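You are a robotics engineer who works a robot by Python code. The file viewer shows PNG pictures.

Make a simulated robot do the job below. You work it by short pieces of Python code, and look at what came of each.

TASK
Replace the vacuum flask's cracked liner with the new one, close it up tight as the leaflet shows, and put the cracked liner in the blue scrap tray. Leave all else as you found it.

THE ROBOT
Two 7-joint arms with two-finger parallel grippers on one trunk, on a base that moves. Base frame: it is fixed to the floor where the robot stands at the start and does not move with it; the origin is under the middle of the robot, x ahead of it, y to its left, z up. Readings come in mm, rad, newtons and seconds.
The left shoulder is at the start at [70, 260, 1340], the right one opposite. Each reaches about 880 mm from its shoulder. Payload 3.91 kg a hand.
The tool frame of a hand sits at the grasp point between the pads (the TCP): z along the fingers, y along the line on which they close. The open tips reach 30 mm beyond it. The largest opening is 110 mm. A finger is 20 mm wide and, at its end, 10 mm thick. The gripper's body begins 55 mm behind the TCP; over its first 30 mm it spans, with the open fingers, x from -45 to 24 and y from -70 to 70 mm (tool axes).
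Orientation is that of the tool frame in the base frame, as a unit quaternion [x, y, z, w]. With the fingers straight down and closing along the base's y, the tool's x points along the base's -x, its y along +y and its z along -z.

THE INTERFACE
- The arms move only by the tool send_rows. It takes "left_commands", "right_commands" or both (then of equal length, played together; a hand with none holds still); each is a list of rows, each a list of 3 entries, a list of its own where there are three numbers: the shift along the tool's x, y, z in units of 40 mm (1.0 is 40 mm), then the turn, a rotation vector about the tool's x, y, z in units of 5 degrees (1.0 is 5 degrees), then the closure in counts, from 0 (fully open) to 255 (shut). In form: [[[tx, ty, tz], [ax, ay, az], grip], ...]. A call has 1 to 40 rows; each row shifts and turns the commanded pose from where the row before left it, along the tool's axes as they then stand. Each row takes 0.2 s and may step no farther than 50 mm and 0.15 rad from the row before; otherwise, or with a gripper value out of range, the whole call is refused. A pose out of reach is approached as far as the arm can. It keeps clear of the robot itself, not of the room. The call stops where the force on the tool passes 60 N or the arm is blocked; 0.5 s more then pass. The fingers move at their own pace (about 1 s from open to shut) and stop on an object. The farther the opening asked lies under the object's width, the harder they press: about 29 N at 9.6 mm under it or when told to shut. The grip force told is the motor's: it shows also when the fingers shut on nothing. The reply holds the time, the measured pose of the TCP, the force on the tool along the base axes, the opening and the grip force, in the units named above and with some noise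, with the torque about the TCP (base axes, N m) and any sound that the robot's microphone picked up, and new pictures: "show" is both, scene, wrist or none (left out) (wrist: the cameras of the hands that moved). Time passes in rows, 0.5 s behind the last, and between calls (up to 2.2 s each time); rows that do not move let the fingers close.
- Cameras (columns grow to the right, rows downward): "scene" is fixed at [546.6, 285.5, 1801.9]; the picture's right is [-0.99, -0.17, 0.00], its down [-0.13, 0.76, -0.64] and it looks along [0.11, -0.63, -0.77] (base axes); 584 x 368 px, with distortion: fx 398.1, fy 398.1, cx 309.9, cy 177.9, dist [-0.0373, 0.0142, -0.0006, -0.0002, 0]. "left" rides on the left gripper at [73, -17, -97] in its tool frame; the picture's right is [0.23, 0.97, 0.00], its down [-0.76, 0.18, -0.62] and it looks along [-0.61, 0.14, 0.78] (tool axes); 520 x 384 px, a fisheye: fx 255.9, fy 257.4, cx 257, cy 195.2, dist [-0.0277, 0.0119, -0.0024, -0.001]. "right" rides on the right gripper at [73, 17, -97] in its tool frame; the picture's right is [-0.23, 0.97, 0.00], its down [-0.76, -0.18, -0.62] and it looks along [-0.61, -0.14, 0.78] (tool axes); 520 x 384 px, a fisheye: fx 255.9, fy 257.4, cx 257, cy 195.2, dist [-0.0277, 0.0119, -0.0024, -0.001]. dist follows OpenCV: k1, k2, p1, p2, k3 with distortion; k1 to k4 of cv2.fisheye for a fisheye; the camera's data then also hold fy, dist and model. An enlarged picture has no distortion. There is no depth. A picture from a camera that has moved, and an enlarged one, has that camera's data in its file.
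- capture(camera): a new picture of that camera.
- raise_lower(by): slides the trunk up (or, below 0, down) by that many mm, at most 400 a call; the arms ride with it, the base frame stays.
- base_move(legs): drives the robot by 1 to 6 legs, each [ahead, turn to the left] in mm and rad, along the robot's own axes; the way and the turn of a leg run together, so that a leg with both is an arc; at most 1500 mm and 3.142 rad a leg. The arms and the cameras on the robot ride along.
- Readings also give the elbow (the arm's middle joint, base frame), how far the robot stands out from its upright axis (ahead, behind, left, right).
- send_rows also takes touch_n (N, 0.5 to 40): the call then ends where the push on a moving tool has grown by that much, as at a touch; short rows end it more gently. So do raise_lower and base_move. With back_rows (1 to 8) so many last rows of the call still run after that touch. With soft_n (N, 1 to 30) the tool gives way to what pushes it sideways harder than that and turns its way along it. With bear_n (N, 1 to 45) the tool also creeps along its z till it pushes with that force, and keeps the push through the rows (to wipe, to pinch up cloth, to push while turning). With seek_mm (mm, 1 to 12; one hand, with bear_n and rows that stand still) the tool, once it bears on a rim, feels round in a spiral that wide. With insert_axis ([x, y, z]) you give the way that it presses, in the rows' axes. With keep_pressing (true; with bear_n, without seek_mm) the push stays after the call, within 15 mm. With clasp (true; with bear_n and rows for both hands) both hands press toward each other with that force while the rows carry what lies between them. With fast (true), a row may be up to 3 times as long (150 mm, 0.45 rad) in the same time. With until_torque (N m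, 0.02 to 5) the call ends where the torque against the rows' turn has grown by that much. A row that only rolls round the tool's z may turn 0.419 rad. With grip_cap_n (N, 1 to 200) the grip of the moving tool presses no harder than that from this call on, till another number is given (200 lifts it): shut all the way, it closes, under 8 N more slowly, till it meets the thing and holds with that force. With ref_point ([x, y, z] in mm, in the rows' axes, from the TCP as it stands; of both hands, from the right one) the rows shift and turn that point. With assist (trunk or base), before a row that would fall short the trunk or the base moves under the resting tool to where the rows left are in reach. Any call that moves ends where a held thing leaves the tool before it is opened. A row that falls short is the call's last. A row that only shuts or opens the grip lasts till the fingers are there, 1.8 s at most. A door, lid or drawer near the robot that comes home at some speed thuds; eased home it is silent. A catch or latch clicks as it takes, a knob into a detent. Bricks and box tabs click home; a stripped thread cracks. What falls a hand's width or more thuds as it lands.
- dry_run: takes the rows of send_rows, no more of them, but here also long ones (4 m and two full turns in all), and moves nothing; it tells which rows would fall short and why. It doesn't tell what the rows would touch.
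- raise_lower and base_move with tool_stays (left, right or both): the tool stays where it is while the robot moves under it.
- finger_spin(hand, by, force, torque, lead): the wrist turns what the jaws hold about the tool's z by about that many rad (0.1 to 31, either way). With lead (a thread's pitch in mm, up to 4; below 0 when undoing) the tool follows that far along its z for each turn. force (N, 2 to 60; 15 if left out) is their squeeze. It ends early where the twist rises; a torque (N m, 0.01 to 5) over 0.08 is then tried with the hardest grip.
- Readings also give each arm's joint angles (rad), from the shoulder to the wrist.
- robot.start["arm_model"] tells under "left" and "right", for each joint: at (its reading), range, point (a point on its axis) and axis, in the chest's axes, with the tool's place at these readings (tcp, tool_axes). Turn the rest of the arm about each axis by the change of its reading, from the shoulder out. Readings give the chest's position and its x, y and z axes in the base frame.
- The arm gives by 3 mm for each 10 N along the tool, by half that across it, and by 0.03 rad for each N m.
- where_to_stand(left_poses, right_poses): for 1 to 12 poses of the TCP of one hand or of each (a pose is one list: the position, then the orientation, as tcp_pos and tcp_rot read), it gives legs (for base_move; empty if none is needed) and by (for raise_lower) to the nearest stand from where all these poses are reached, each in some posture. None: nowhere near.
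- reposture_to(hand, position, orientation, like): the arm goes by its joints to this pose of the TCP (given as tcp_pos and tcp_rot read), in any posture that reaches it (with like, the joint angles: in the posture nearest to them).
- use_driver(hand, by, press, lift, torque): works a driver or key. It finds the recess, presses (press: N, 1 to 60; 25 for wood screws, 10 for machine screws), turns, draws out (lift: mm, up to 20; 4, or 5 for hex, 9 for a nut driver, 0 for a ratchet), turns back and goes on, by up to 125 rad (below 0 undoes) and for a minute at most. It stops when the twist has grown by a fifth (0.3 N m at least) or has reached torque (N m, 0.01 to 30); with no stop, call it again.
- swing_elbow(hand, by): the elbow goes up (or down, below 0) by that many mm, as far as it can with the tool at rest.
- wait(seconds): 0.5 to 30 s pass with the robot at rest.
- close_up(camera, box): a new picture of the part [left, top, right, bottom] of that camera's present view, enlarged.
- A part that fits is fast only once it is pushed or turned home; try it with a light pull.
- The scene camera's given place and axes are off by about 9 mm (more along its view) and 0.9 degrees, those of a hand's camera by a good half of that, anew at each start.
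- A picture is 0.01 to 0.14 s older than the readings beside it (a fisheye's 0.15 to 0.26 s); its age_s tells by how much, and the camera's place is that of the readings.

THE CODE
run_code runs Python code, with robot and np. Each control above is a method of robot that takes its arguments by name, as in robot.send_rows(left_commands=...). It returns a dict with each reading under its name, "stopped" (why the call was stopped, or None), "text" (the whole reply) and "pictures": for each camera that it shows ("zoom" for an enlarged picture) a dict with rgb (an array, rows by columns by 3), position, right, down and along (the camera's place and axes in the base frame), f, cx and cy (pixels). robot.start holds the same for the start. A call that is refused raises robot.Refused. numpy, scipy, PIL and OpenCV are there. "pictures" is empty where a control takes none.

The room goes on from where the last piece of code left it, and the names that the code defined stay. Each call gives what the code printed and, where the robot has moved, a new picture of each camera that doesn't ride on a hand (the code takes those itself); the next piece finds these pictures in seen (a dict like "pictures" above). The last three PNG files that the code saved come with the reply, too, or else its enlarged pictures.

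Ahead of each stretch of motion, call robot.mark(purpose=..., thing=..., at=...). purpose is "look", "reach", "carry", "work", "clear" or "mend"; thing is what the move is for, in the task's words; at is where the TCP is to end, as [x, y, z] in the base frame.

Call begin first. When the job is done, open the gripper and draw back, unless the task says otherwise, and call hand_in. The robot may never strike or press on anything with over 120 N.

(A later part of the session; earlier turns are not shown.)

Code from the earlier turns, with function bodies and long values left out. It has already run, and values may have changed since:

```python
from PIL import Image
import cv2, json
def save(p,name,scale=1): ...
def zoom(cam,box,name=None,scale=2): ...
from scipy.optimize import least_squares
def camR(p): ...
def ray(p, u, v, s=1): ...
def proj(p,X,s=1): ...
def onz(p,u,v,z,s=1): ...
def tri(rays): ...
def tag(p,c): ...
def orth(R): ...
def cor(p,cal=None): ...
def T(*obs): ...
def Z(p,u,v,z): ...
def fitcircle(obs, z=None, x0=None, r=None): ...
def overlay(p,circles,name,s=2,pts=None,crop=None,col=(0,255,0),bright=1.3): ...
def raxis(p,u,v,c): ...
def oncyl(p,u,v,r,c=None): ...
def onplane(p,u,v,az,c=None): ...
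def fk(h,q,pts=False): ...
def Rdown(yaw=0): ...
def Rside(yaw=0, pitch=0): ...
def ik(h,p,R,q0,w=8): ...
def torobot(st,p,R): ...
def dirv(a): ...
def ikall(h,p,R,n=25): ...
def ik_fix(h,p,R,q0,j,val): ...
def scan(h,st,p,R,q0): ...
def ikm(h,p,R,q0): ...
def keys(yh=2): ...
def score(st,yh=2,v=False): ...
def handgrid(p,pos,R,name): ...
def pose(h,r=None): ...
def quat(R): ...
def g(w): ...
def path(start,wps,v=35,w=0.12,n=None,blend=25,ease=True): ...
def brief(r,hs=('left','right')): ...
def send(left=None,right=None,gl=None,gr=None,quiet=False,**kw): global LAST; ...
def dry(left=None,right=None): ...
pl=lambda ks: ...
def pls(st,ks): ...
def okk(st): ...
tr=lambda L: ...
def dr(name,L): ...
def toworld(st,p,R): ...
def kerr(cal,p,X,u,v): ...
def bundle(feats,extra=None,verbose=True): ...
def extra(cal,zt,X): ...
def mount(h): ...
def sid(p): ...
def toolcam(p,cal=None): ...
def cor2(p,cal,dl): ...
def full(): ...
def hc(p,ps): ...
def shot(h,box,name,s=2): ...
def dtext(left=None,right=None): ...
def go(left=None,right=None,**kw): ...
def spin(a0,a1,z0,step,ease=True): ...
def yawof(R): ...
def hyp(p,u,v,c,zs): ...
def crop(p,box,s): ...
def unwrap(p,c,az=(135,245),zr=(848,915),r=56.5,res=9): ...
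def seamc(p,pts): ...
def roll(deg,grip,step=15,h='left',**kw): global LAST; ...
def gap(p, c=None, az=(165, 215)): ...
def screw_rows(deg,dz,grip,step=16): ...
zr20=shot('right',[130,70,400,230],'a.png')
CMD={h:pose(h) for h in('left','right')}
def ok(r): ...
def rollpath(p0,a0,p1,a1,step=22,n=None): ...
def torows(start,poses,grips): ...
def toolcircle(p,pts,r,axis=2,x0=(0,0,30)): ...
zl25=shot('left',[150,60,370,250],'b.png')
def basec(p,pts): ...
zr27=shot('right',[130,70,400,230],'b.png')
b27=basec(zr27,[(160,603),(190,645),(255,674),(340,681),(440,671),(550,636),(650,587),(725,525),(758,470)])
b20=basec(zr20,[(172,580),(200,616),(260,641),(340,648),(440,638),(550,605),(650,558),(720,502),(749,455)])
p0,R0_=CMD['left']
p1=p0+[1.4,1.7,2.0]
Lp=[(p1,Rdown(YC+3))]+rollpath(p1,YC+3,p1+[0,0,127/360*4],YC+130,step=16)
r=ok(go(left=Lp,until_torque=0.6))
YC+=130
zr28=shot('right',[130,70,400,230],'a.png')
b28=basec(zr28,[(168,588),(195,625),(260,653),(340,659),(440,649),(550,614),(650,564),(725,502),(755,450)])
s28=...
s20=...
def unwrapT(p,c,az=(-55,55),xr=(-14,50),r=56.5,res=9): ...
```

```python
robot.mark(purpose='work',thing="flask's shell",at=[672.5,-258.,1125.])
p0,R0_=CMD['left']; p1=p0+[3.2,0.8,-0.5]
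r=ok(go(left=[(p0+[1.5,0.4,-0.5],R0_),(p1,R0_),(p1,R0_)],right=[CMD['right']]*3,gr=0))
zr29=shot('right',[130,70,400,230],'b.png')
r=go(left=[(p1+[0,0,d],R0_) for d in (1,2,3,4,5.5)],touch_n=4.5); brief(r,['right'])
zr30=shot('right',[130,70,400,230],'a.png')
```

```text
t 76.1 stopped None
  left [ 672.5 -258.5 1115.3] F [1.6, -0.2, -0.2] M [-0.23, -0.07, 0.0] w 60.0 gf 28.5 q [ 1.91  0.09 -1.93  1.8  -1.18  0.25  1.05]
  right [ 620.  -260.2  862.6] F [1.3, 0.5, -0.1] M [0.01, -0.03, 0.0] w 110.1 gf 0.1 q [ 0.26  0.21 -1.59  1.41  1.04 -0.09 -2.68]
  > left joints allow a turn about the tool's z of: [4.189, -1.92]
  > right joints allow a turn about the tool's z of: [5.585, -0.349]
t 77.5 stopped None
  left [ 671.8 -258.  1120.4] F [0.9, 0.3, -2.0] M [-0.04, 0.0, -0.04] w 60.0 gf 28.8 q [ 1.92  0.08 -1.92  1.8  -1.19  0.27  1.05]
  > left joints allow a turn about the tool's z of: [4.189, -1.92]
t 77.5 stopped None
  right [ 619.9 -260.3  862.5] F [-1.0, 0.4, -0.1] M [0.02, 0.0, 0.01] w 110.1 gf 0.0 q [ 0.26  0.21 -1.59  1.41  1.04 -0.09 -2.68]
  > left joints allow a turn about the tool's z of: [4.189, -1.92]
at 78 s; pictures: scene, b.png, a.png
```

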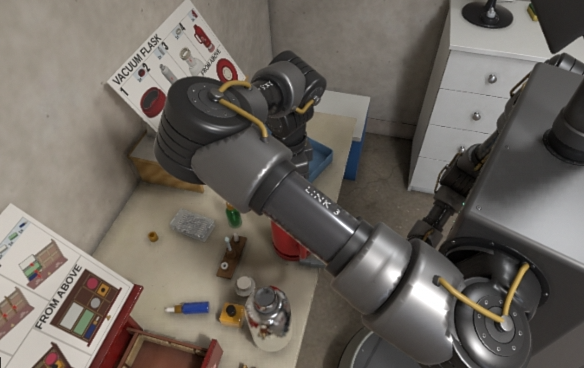

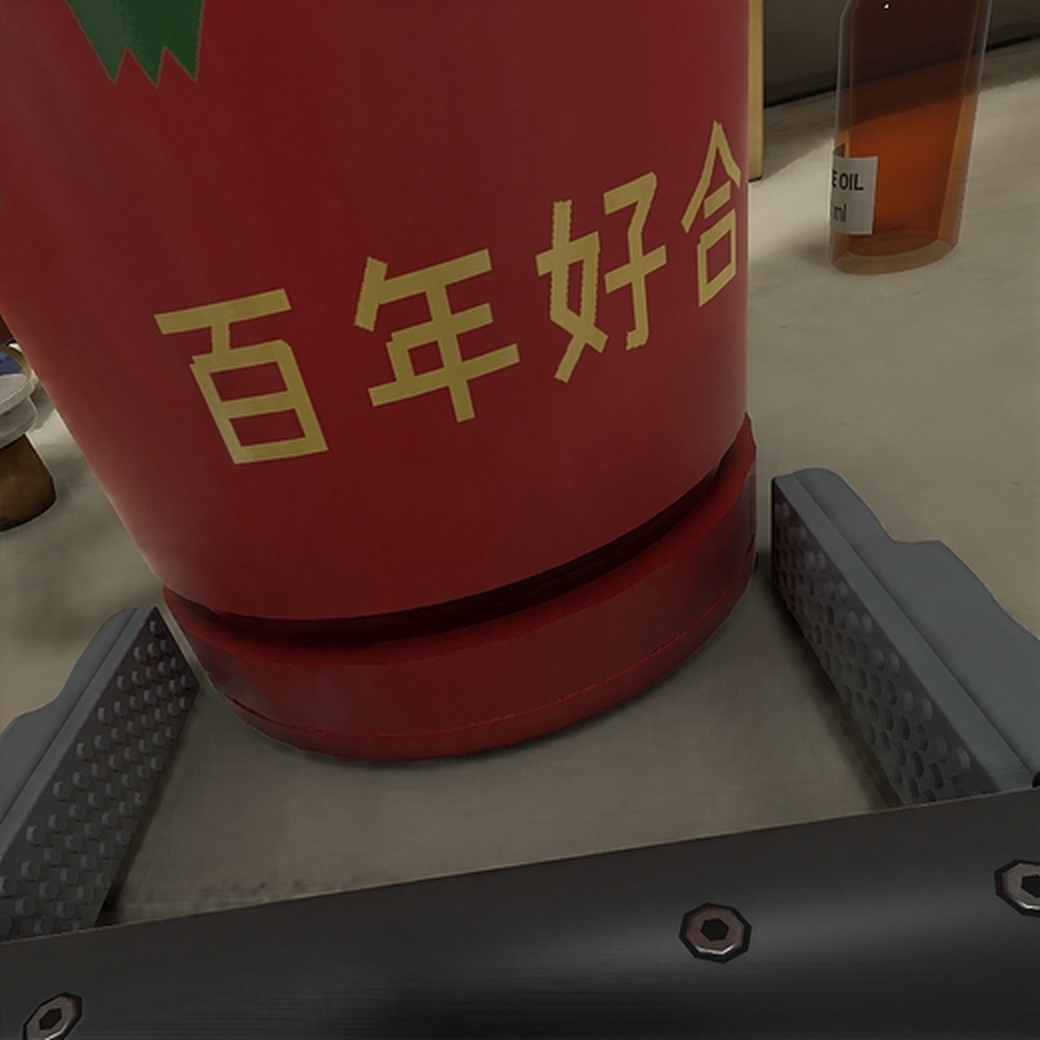

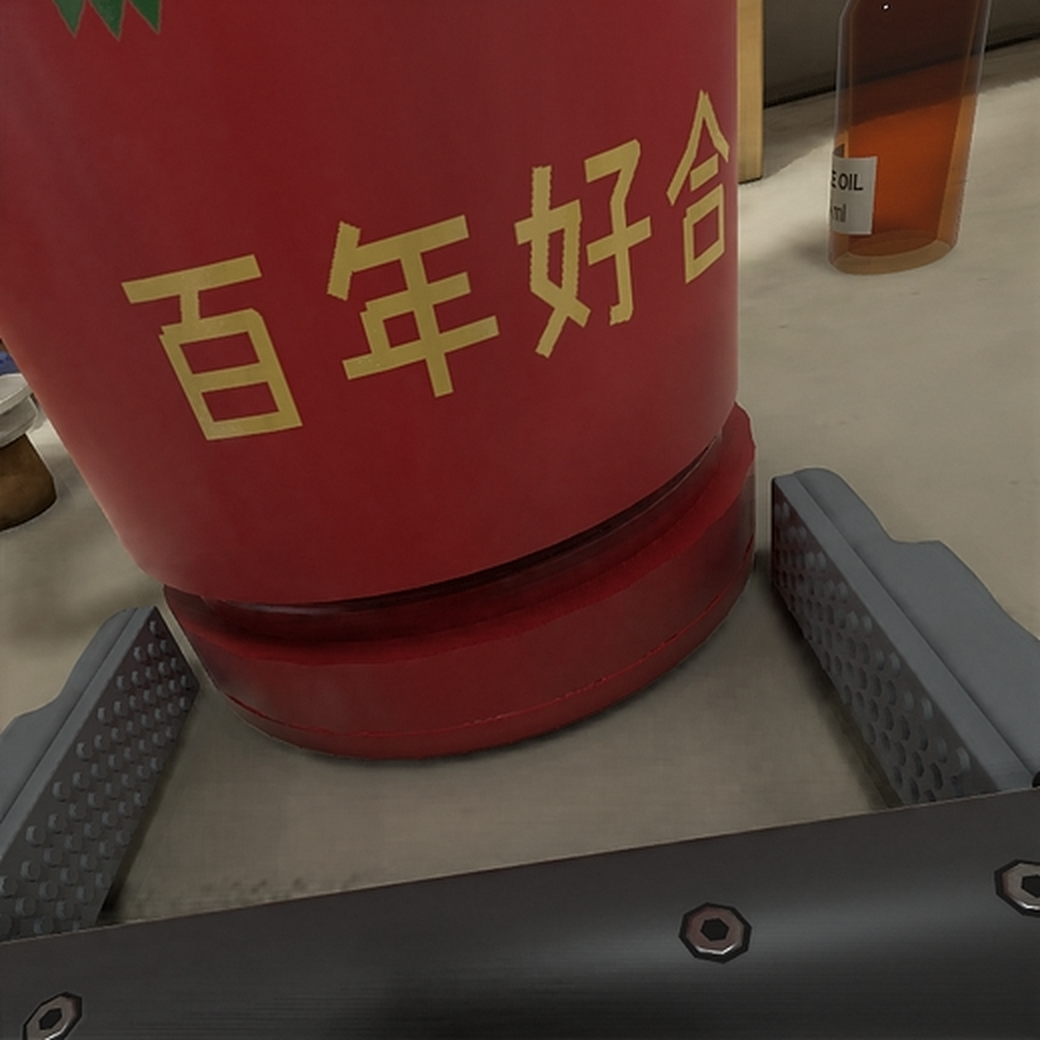

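```python
b30=basec(zr30,[(164,592),(193,629),(260,657),(340,663),(440,652),(550,617),(650,567),(725,505),(754,452)]); 
s30=toolcircle(zr30,[(135,560),(180,588),(260,601),(340,599),(440,582),(550,545),(650,490),(715,440),(738,398)],56.0,axis=0,x0=(18,0,50)); print(b30,s30)
PR=pose('right'); print(PR[0]+PR[1]@b30[0],PR[0]+PR[1]@s30[0])
SHELL_FREE=(CMD['left'][0].copy(),CMD['left'][1].copy()); HOLD=(CMD['right'][0].copy(),CMD['right'][1].copy()); HOLD_read=pose('right')
p0,R0_=CMD['left']; print(p0)
aside=np.array([795.,-175.,1365.])
robot.mark(purpose='carry',thing="flask's shell",at=aside.tolist())
Lp=[(p0+[0,0,5],R0_),(p0+[0,0,14],R0_),(p0+[0.3,-0.5,28],R0_)]+path((p0+[0.3,-0.5,28],R0_),[(p0+[1,-2,60],R0_),(p0+[1,-2,250],R0_),(aside,R0_)],v=28,blend=18,ease=False)
Lp=Lp[:-1]+[(Lp[-2][0]*0.35+aside*0.65,R0_),(aside,R0_)]
r=ok(go(left=Lp)); brief(r,['right'])
zs31=shot('scene',[250,165,345,275],'a.png'); R31=hc(tag(robot.capture(camera='right')['pictures']['right'],'right'),pose('right')); save(R31,'b.png',2)
L31=hc(tag(robot.capture(camera='left')['pictures']['left'],'left'),pose('left')); save(L31,'c.png',2)
```

```text
(array([10.66, -0.97, 53.36]), 0.82) (array([21.11, -2.63, 52.98]), 1.01)
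[ 673.62 -257.66  870.75] [ 673.67 -256.08  881.22]
[ 672.4  -258.5  1116.91]
t 81.8 stopped None
  left [ 795.6 -174.7 1366.1] F [-0.3, -1.2, -1.7] M [0.0, -0.02, 0.0] w 60.0 gf 28.5 q [ 2.47  0.16 -2.3   1.43 -1.2   0.94  0.46]
  > left joints allow a turn about the tool's z of: [3.665, -2.618]
t 81.8 stopped None
  right [ 619.9 -260.1  862.5] F [-0.2, -0.3, 0.4] M [0.01, 0.0, 0.03] w 110.1 gf 0.0 q [ 0.26  0.21 -1.59  1.41  1.04 -0.09 -2.68]
  > left joints allow a turn about the tool's z of: [3.665, -2.618]
at 82 s; pictures: scene, a.png, b.png, c.png
```

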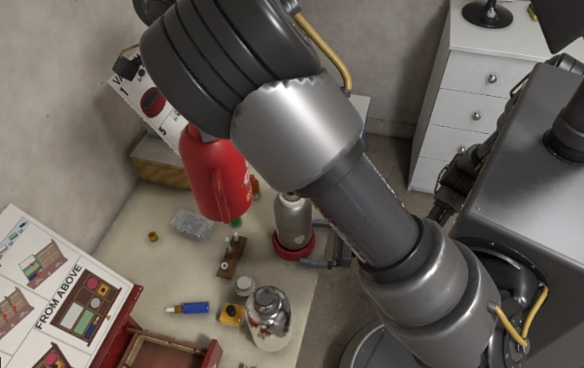

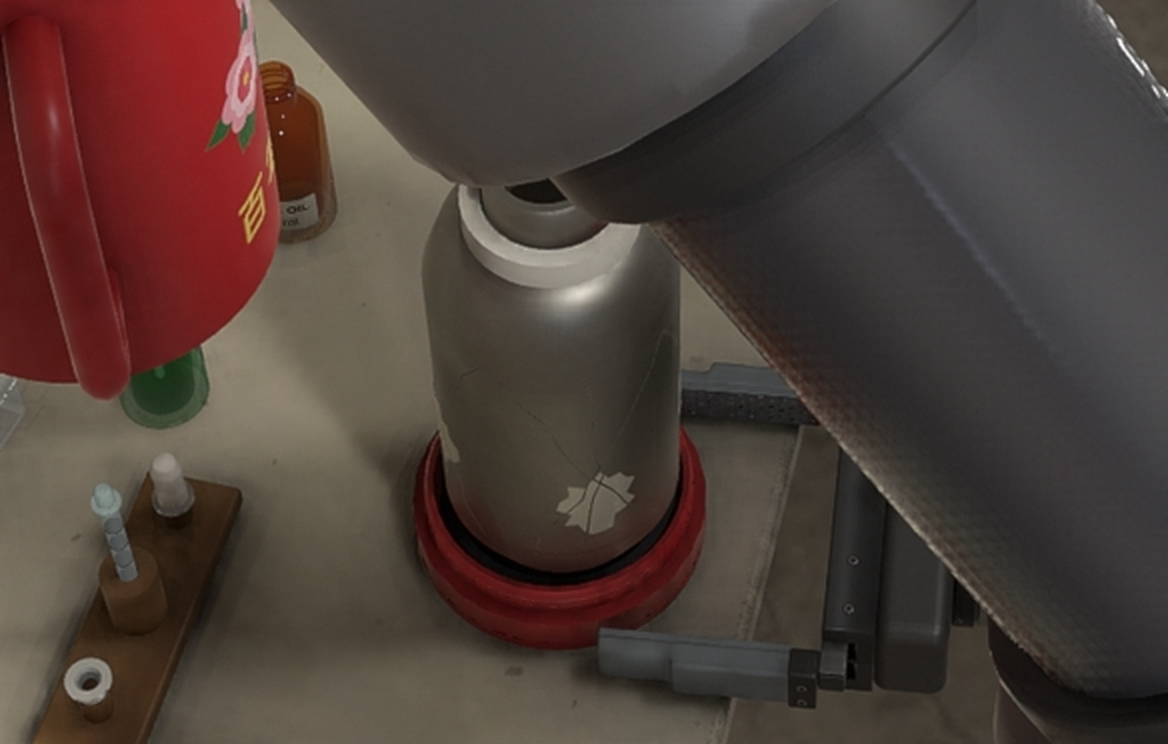

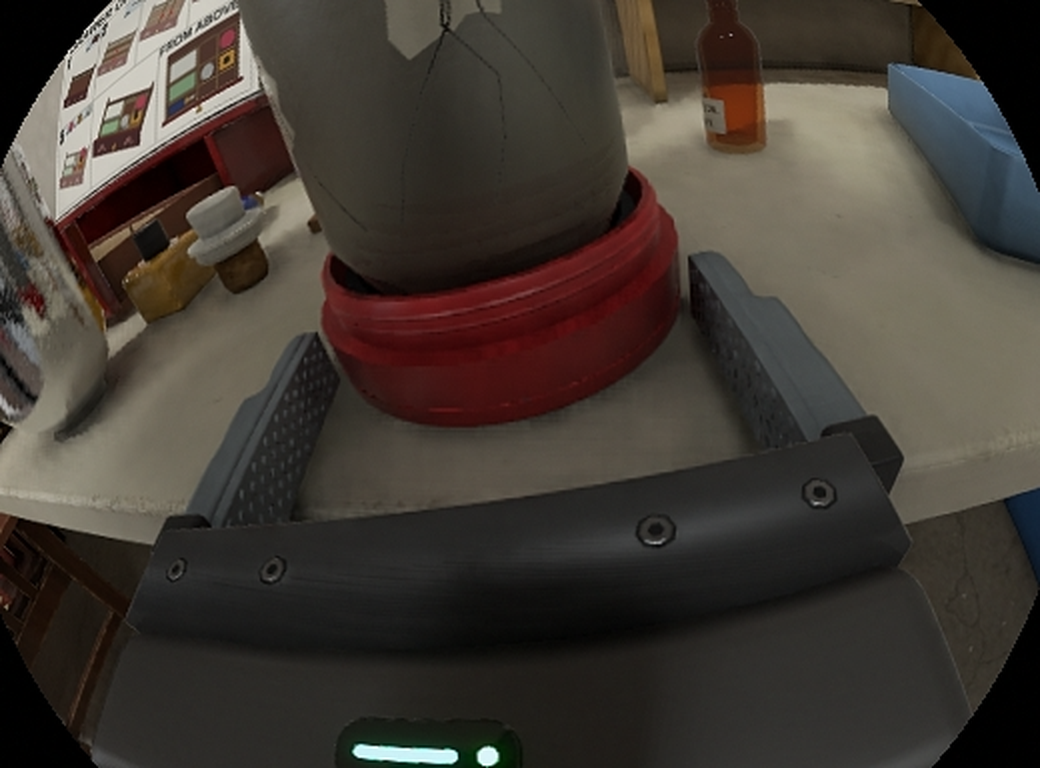

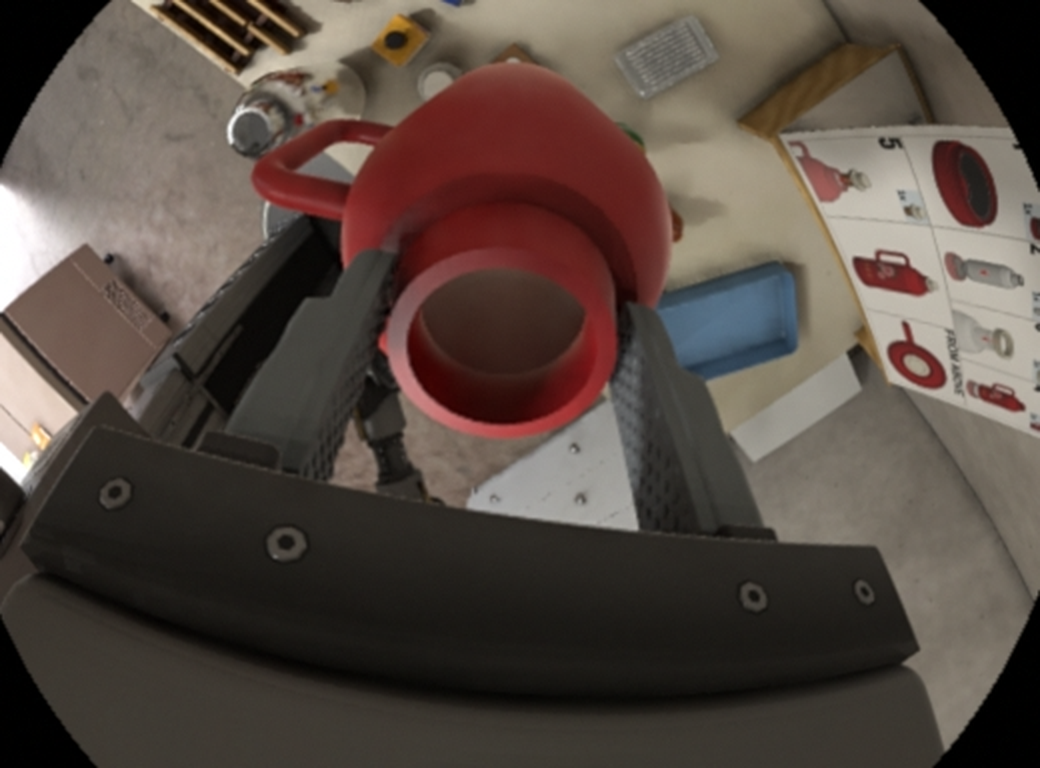

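```python
zs32=shot('scene',[268,180,328,218],'a.png'); zr32=shot('right',[130,70,400,230],'b.png')
CB=np.array([673.3,-257.9])
print('liner sil',[raxis(zs31,u,v,CB) for u,v in [(422,275),(432,380),(443,470),(680,300),(680,450),(430,235),(450,195)]])
print('ring',[raxis(zs31,u,v,CB) for u,v in [(458,195),(462,225),(641,228)]])
for rr_ in (27,29): print(rr_,[oncyl(zs31,u,v,rr_,CB) for u,v in [(555,266),(555,288),(500,248),(498,270)]])
print('collar',fitcircle([(R31,*q) for q in [(324,265),(345,292),(400,298),(470,290),(550,264),(610,234),(640,197)]],r=50.5,x0=[673,-258,50,885]))
print('liner R',[raxis(R31,u,v,CB) for u,v in [(250,40),(290,160),(320,235),(603,10),(620,110),(628,165)]])
```

```text
liner sil [(42.2, 1027.4), (42.9, 962.5), (42.8, 900.7), (-47.4, 1004.5), (-48.0, 905.7), (37.9, 1049.3), (29.9, 1069.5)]
ring [(27.2, 1068.9), (26.8, 1052.1), (-33.9, 1045.5)]
27 [array([ 663.52, -232.74, 1060.44]), array([ 663.87, -232.6 , 1048.04]), array([ 681.62, -232.22, 1067.25]), array([ 683.02, -232.71, 1053.92])]
29 [array([ 663.06, -230.77, 1063.22]), array([ 663.41, -230.64, 1050.86]), array([ 681.02, -229.95, 1070.43]), array([ 682.39, -230.36, 1057.27])]
collar (array([ 578.99, -284.04,    4.51,  937.63]), array([ 0., -0., -0., -0., -0., -0.,  0.]))
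liner R [(44.9, 957.2), (45.9, 922.1), (46.2, 899.1), (-45.7, 938.3), (-45.1, 910.2), (-45.0, 894.0)]
at 82 s; pictures: a.png, b.png
```

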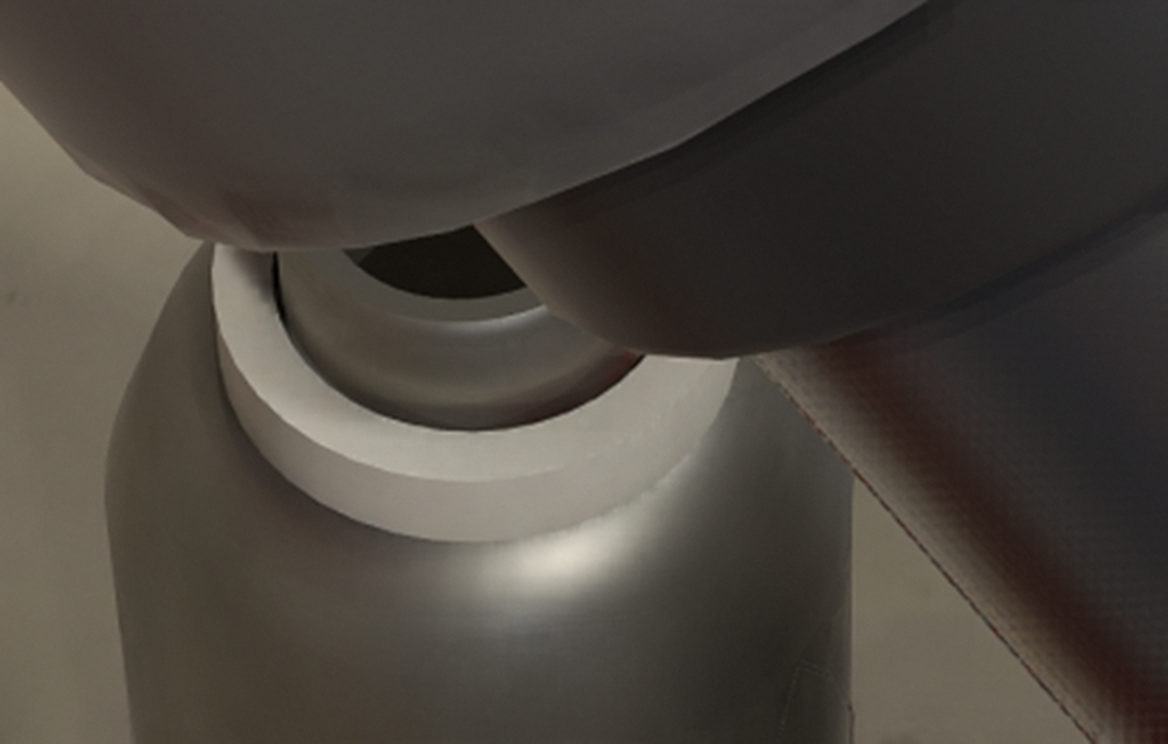

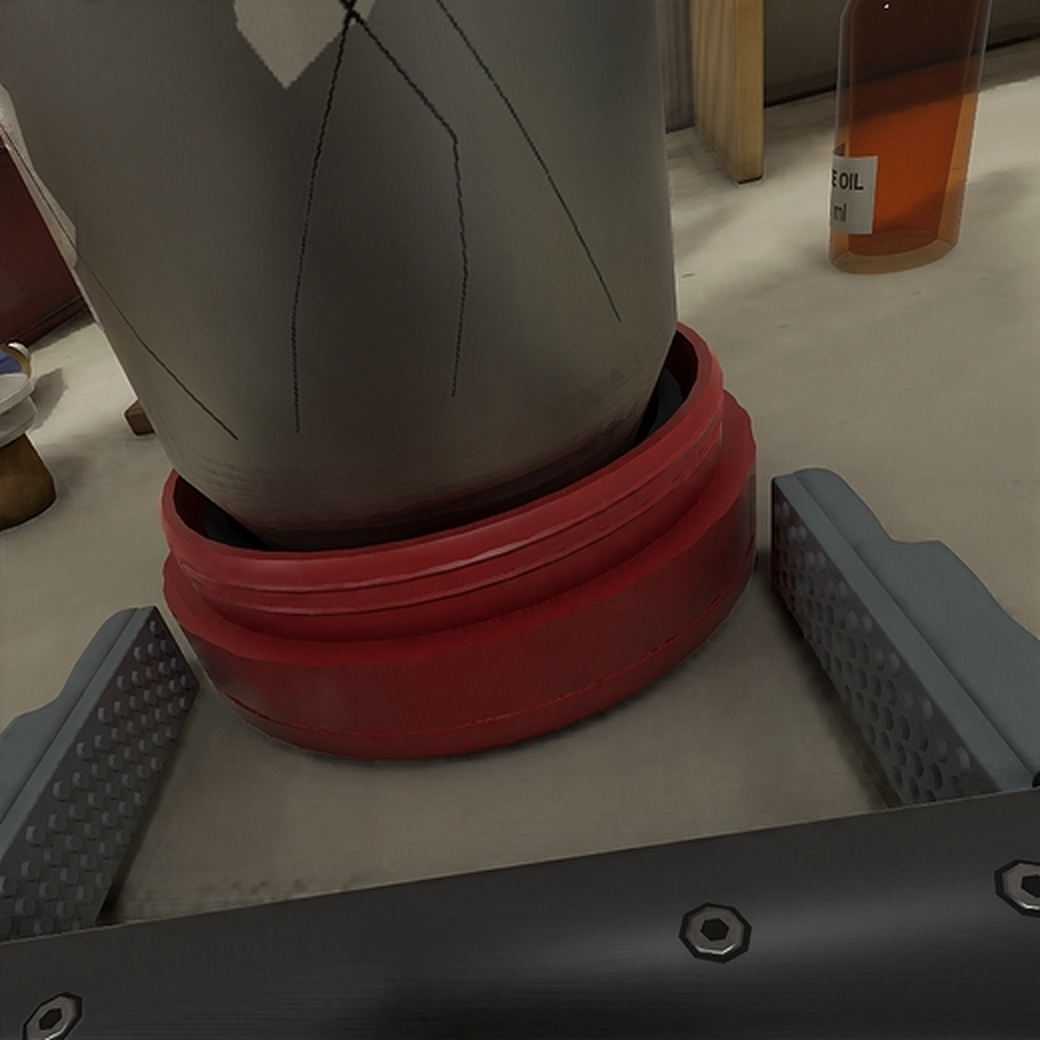

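```python
CB3=np.array([672.8,-257.9,0]); YR=25; RG=Rside(YR,25)
def ringpose(c,zb,R,d=9,clear=1.5):
    ph=np.arcsin(-R[2,2]); zc=zb+clear+d*np.sin(ph)+10*np.cos(ph)
    return np.array([c[0],c[1],zc])-(30-d)*R[:,2]
pg=ringpose(CB3,1052,RG); ppre=pg-28*dirv(YR)+[0,0,4]
p0,R0_=CMD['right']
Rp=path(CMD['right'],[(p0+[-8,0,30],Rside(5,5)),(CB3-62*dirv(YR)+[0,0,990],Rside(YR,22)),(ppre,RG)],v=32)
print(dtext(right=Rp+[(pg,RG),(pg+[0,0,45],RG)]))
robot.mark(purpose='reach',thing="liner's neck ring",at=pg.tolist())
r=ok(go(right=Rp,gr=[0]*(len(Rp)-2)+[g(84)]*2))
zr33=shot('right',[140,70,380,250],'a.png'); zs33=shot('scene',[258,170,338,228],'b.png')
```

```text
every row is in reach
t 84.2 stopped None
  right [ 628.7 -278.7 1078.7] F [-0.5, -0.1, -1.4] M [0.0, 0.0, -0.03] w 90.0 gf 0.1 q [ 1.    0.56 -1.63  2.29  0.04 -0.95 -2.01]
  > right joints allow a turn about the tool's z of: [4.887, -1.047]
at 84 s; pictures: scene, a.png, b.png
```

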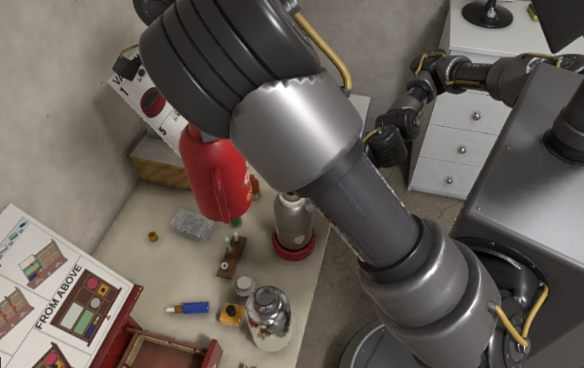

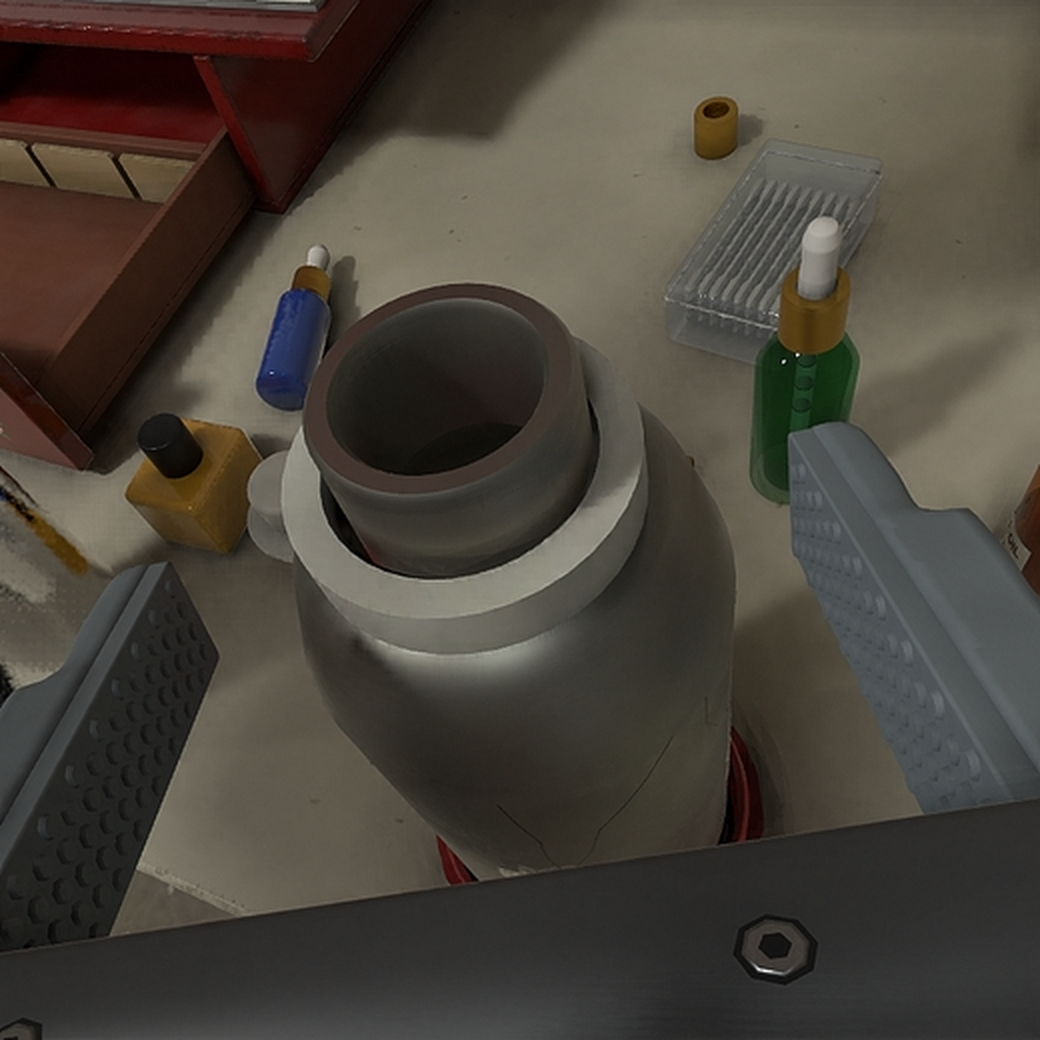

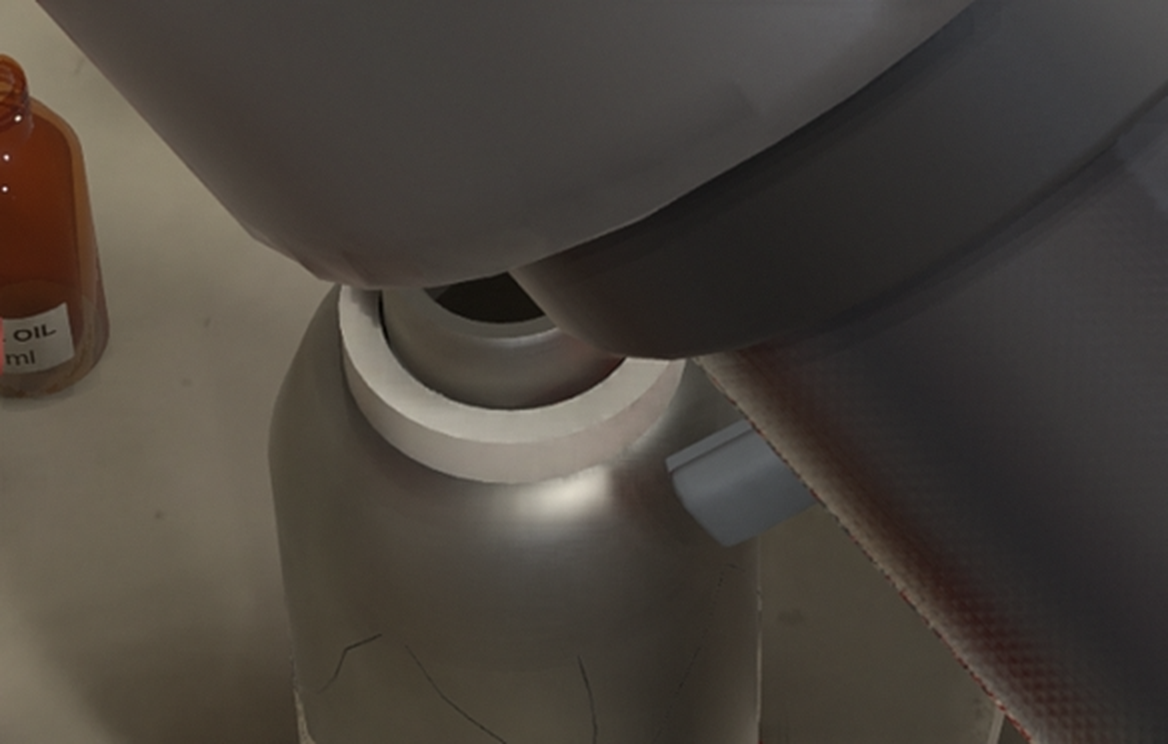

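```python
PR=pose('right')
print('tip in scene',proj(cor(zs33),PR[0]+PR[1]@[9.5,-42,30],2),proj(cor(zs33),PR[0]+PR[1]@[9.5,-45,30],2),'seen (668,462)')
mo=[(zr33,*q) for q in [(304,420),(325,355),(385,303),(465,283),(540,305),(573,365),(550,435),(485,481),(405,495),(335,475)]]
ro=[(zr33,*q) for q in [(281,495),(295,555),(345,600),(430,620),(520,605),(595,555),(638,480),(640,415),(610,360)]]
ri=[(zr33,*q) for q in [(320,490),(345,545),(400,575),(460,576),(530,550),(580,500),(599,440)]]
rb=[(zr33,*q) for q in [(330,612),(380,643),(450,653),(530,638),(595,595),(635,540)]]
ms=[(zs33,*q) for q in [(410,295),(440,323),(500,337),(555,328)]]
ros=[(zs33,*q) for q in [(340,310),(355,365),(400,415),(500,442),(590,428),(650,393),(680,362)]]
rbs=[(zs33,*q) for q in [(360,420),(420,465),(510,483),(600,464),(655,425)]]
for n,o,s_,z0 in(('mouth',mo,ms,1083),('ring top',ro,ros,1064),('ring bot',rb,rbs,1052)):
    print(n,fitcircle(o+s_,x0=[673,-258,25,z0])[0],[fitcircle(o,z=z0+d,x0=[673,-258,25])[0] for d in(-3,0,3)])
print('inner',fitcircle(ri,z=1064,x0=[673,-258,25])[0])
```

```text
tip in scene [[652.98 434.39]] [[657.61 448.1 ]] seen (668,462)
mouth [ 670.39 -257.92   20.77 1083.88] [array([ 673.84, -255.55,   21.57]), array([ 671.26, -257.43,   20.94]), array([ 668.69, -259.3 ,   20.31])]
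ring top [ 669.36 -257.27   30.81 1067.44] [array([ 674.43, -253.86,   32.43]), array([ 672.24, -255.49,   31.63]), array([ 670.05, -257.11,   30.84])]
ring bot [ 669.9  -256.52   31.51 1057.41] [array([ 675.48, -252.41,   33.48]), array([ 673.47, -253.92,   32.73]), array([ 671.45, -255.43,   31.98])]
inner [ 672.69 -255.07   24.31]
at 84 s; pictures: none, as the robot has not moved
```

```python
offR=PR[0]-CMD['right'][0]; print('reading - command',offR)
pg=ringpose([671.6,-256.3],1055,RG,d=8,clear=1.0)-offR
robot.mark(purpose='reach',thing="liner's neck ring",at=pg.tolist())
Rp=path(CMD['right'],[(pg,RG)],n=4)
r=ok(go(right=Rp+[Rp[-1]],gr=[g(78),g(76),g(74),g(72),255]))
zr34=shot('right',[140,70,380,250],'a.png'); RINGPICK=(pg.copy(),RG); RINGPICK_read=pose('right')
```

```text
reading - command [-1.47 -0.92 -0.54]
t 86.6 stopped None
  right [ 653.9 -263.1 1077.1] F [0.6, 0.2, 0.5] M [-0.01, -0.05, -0.04] w 58.9 gf 13.8 q [ 1.04  0.5  -1.63  2.2  -0.02 -0.93 -1.94]
  > right joints allow a turn about the tool's z of: [5.061, -1.047]
at 87 s; pictures: scene, a.png
```

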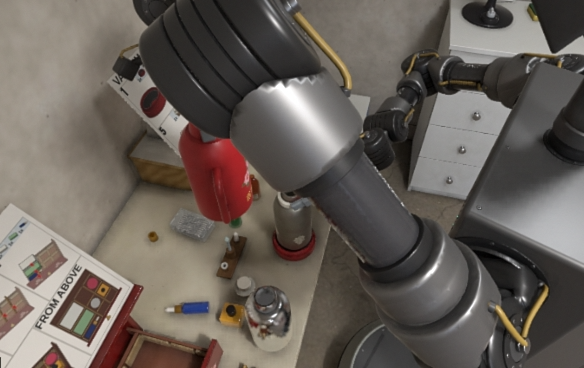

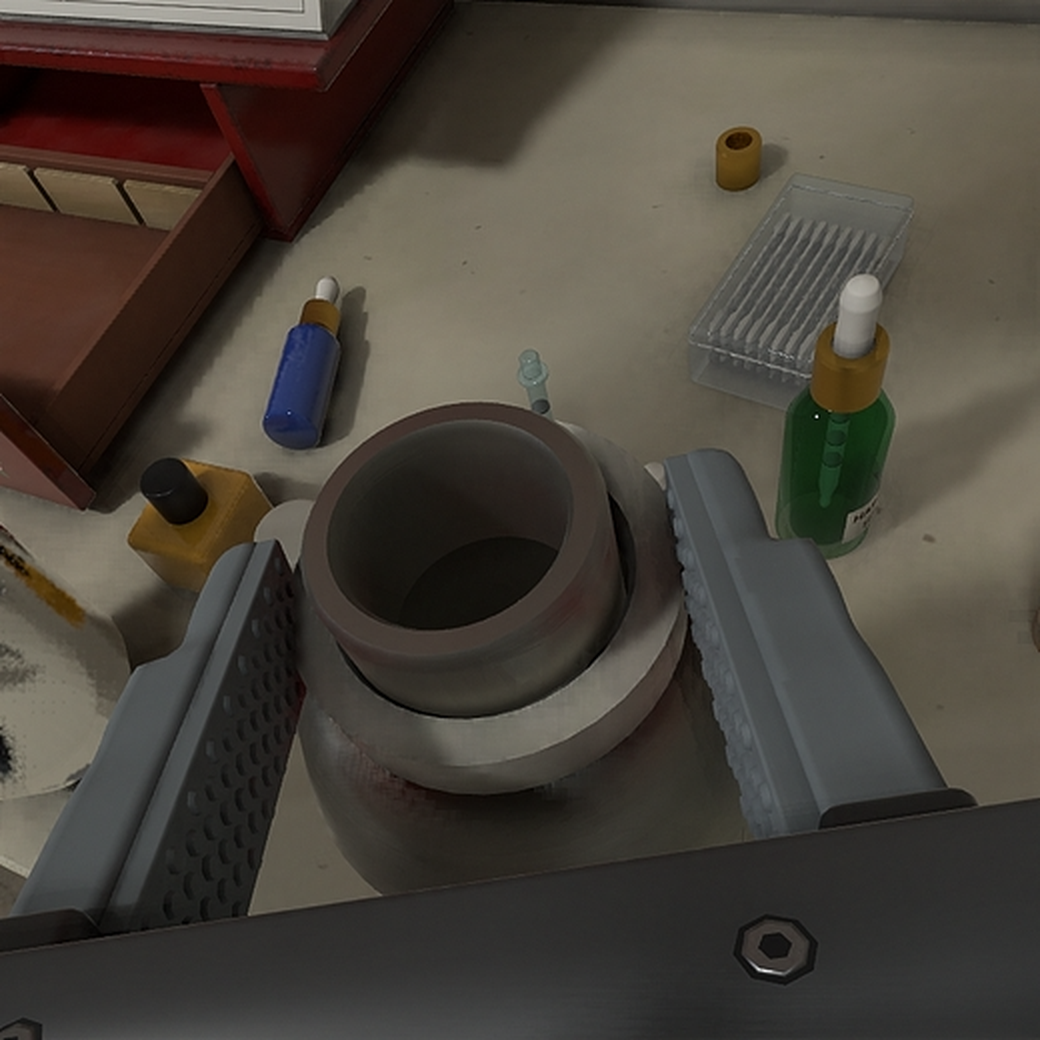

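```python
ro=[(zr34,*q) for q in [(312,680),(350,730),(410,757),(490,763),(570,740),(640,685),(680,615),(660,495),(610,440)]]
mo=[(zr34,*q) for q in [(300,560),(320,490),(390,425),(480,402),(565,425),(608,500),(590,580),(520,636),(420,655),(335,628)]]
def fitr(obs,r,z0):
    def res(x): return [np.linalg.norm(Z(p,u,v,x[2])[:2]-x[:2])-r for p,u,v in obs]
    s=least_squares(res,[673,-257,z0]); return s.x,round(float(np.abs(s.fun).max()),2)
PR=pose('right')
for r_ in(29.5,30,31): c_=fitr(ro,r_,1066); print('ring',r_,c_,PR[1].T@(c_[0]-PR[0]))
for r_ in(20.5,21,21.5): print('mouth',r_,fitr(mo,r_,1083))
p0,R0_=CMD['right']
robot.mark(purpose='carry',thing="liner's neck ring",at=[612.,-384.,872.])
r=go(right=[(p0+[0,0,d],R0_) for d in (1.5,4,8,13,18)],touch_n=2.5)
zr35=shot('right',[140,70,380,250],'a.png')
```

```text
ring 29.5 (array([ 672.09, -255.41, 1069.51]), 0.66) [ 1.4   0.85 21.09]
ring 30 (array([ 673.13, -254.57, 1067.61]), 0.67) [ 0.22  0.54 23.07]
ring 31 (array([ 675.2 , -252.9 , 1063.81]), 0.69) [-2.14 -0.08 27.02]
mouth 20.5 (array([ 670.16, -255.55, 1086.12]), 0.73)
mouth 21 (array([ 671.6 , -254.35, 1083.8 ]), 0.74)
mouth 21.5 (array([ 673.05, -253.15, 1081.47]), 0.76)
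t 88.1 stopped None
  right [ 656.  -264.2 1096. ] F [0.0, -0.3, -0.9] M [-0.04, 0.01, -0.02] w 58.8 gf 14.0 q [ 1.13  0.49 -1.65  2.23 -0.1  -0.96 -1.8 ]
  > right joints allow a turn about the tool's z of: [4.887, -1.222]
at 88 s; pictures: scene, a.png
```

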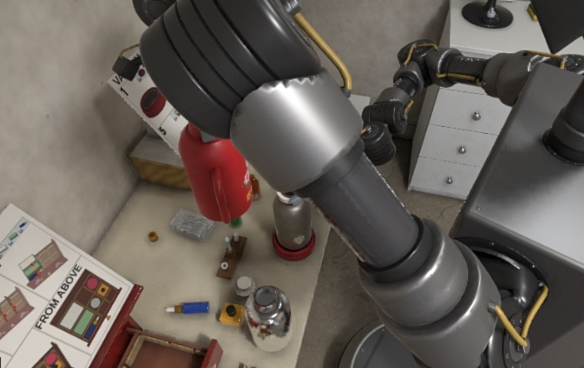

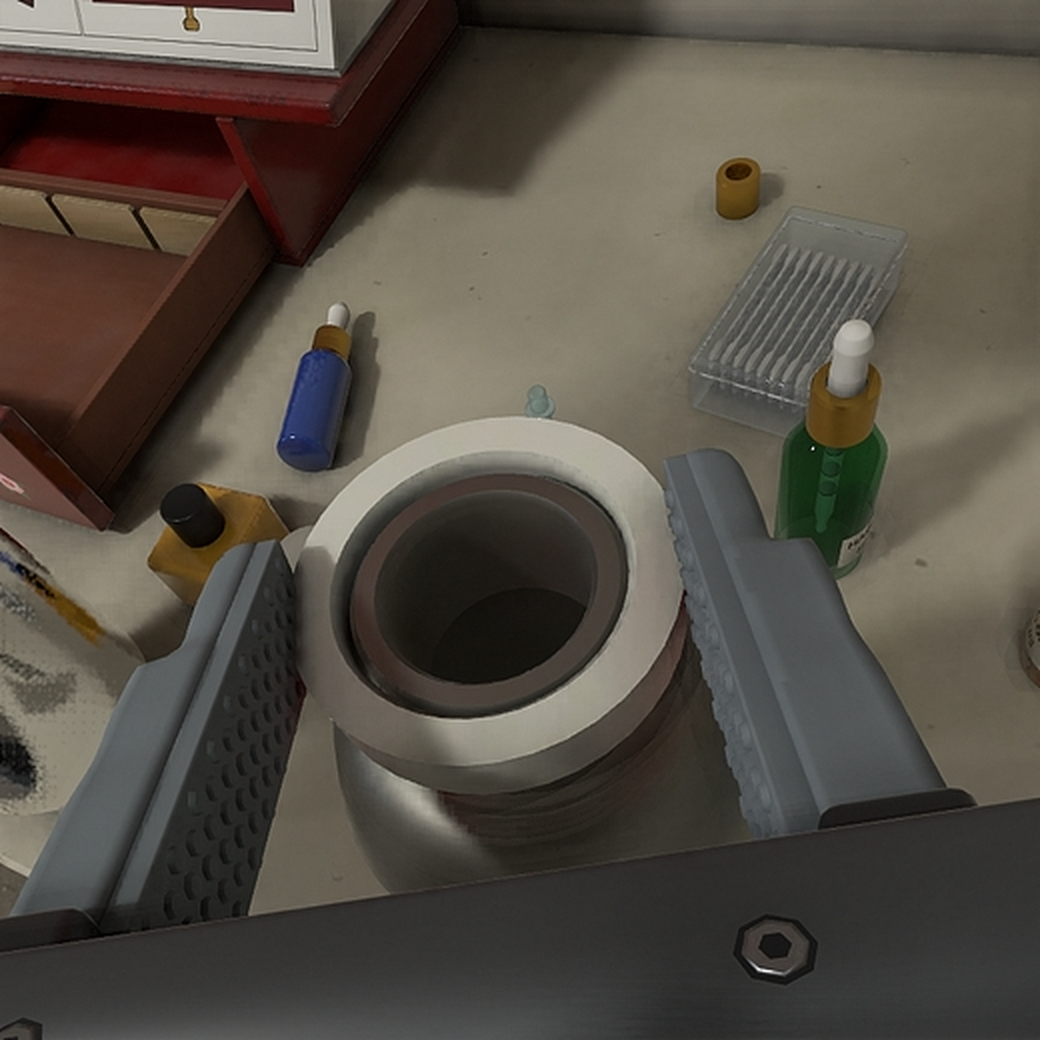

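```python
p0,R0_=CMD['right']; RP=Rside(12,25); RPC=np.array([633.,-382.,0])
ppark=RPC-20*dirv(12)+[0,0,872.7]
Rp=[(p0+[0,0,8],R0_)]+path((p0+[0,0,8],R0_),[(p0+[0,0,26],R0_),(np.array([622,-375,1100.]),Rside(22,25)),(ppark+[0,0,110],Rside(15,25)),(ppark+[0,0,6],RP)],v=34,blend=14)
r=ok(go(right=Rp))
zr36=shot('right',[100,50,420,290],'a.png')
r=go(right=[(ppark+[0,0,6-1.5*i],RP) for i in range(1,8)],touch_n=1.5)
```

```text
t 91.2 stopped None
  right [ 613.2 -385.5  877.8] F [1.2, 0.9, -0.2] M [-0.01, 0.0, 0.03] w 58.8 gf 13.7 q [ 0.56  0.65 -1.63  1.81  0.51 -0.47 -2.39]
  > right joints allow a turn about the tool's z of: [6.109, -0.698]
t 92.8 stopped stopped in row 5 (right hand): the force on the tool changed by as much as was asked; the commanded pose now lies on the row's line, as far along as the tool got
  right [ 614.1 -386.4  872. ] F [-0.3, 0.3, 0.4] M [-0.05, -0.03, 0.01] w 58.8 gf 13.7 q [ 0.56  0.65 -1.63  1.79  0.52 -0.46 -2.39]
  > right joints allow a turn about the tool's z of: [6.109, -0.698]
  > stopped in row 5 (right hand): the force on the tool changed by as much as was asked; the commanded pose now lies on the row's line, as far along as the tool got
at 93 s; pictures: scene, a.png
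```

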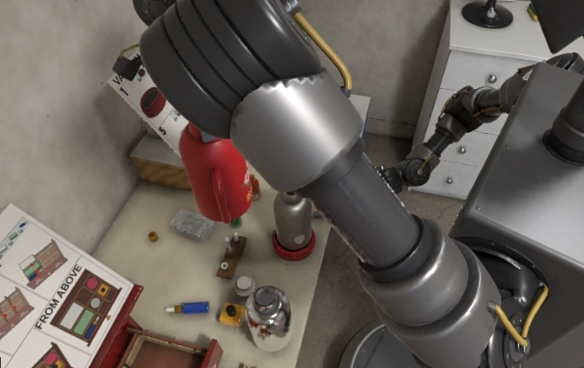

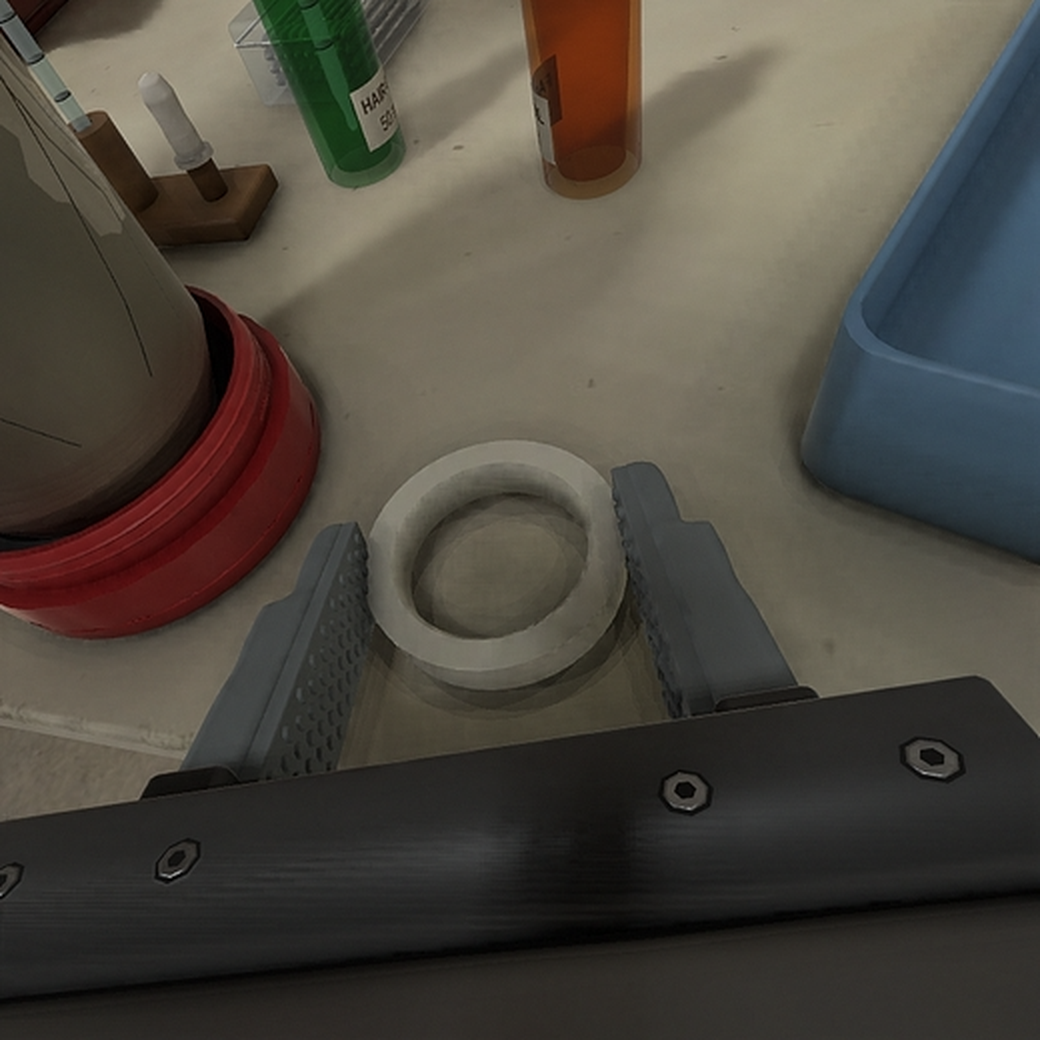

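```python
p0,R0_=CMD['right']; RINGPARK=(p0.copy(),RP)
YO=24; RO=Rside(YO,0); CBo=np.array([672.5,-256.6,0])
pold=CBo-14*dirv(YO)+[0,0,965]; poldpre=CBo-66*dirv(YO)+[0,0,965]
Ra=[(p0+[0,0,0.7],RP),(p0+[0,0,0.7],RP)]
Rb=path((p0+[0,0,0.7],RP),[(p0+[-3,0,22],RP),(np.array([594,-365,935.]),Rside(18,14)),(np.array([600,-300,962.]),Rside(23,3)),(poldpre,RO)],v=30,blend=15)
print(dtext(right=Ra+Rb+[(pold,RO),(pold+[0,0,50],RO)]))
robot.mark(purpose='clear',thing="liner's neck ring",at=(p0+[-3,0,22]).tolist())
r=ok(go(right=[(p0+[0,0,0.7],RP),(p0+[0,0,0.7],RP)],gr=g(72)))
zr37=shot('right',[100,50,420,290],'b.png')
robot.mark(purpose='reach',thing="cracked liner",at=pold.tolist())
r=ok(go(right=Rb,gr=[g(72),g(72),0],grip_cap_n=20))
zr38=shot('right',[60,20,460,330],'a.png')
```

```text
every row is in reach
t 93.7 stopped None
  right [ 614.1 -387.1  871.7] F [0.0, 0.0, -0.3] M [0.02, 0.0, -0.02] w 72.6 gf 0.0 q [ 0.56  0.65 -1.63  1.8   0.52 -0.48 -2.39]
  > right joints allow a turn about the tool's z of: [6.109, -0.698]
t 95.8 stopped None
  right [ 611.6 -283.   965.7] F [-1.2, 0.1, 0.4] M [0.0, 0.02, -0.03] w 109.7 gf 0.0 q [ 0.49  0.54 -1.64  1.86  0.7  -0.12 -2.62]
  > right joints allow a turn about the tool's z of: [5.934, -0.349]
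at 96 s; pictures: scene, b.png, a.png
```

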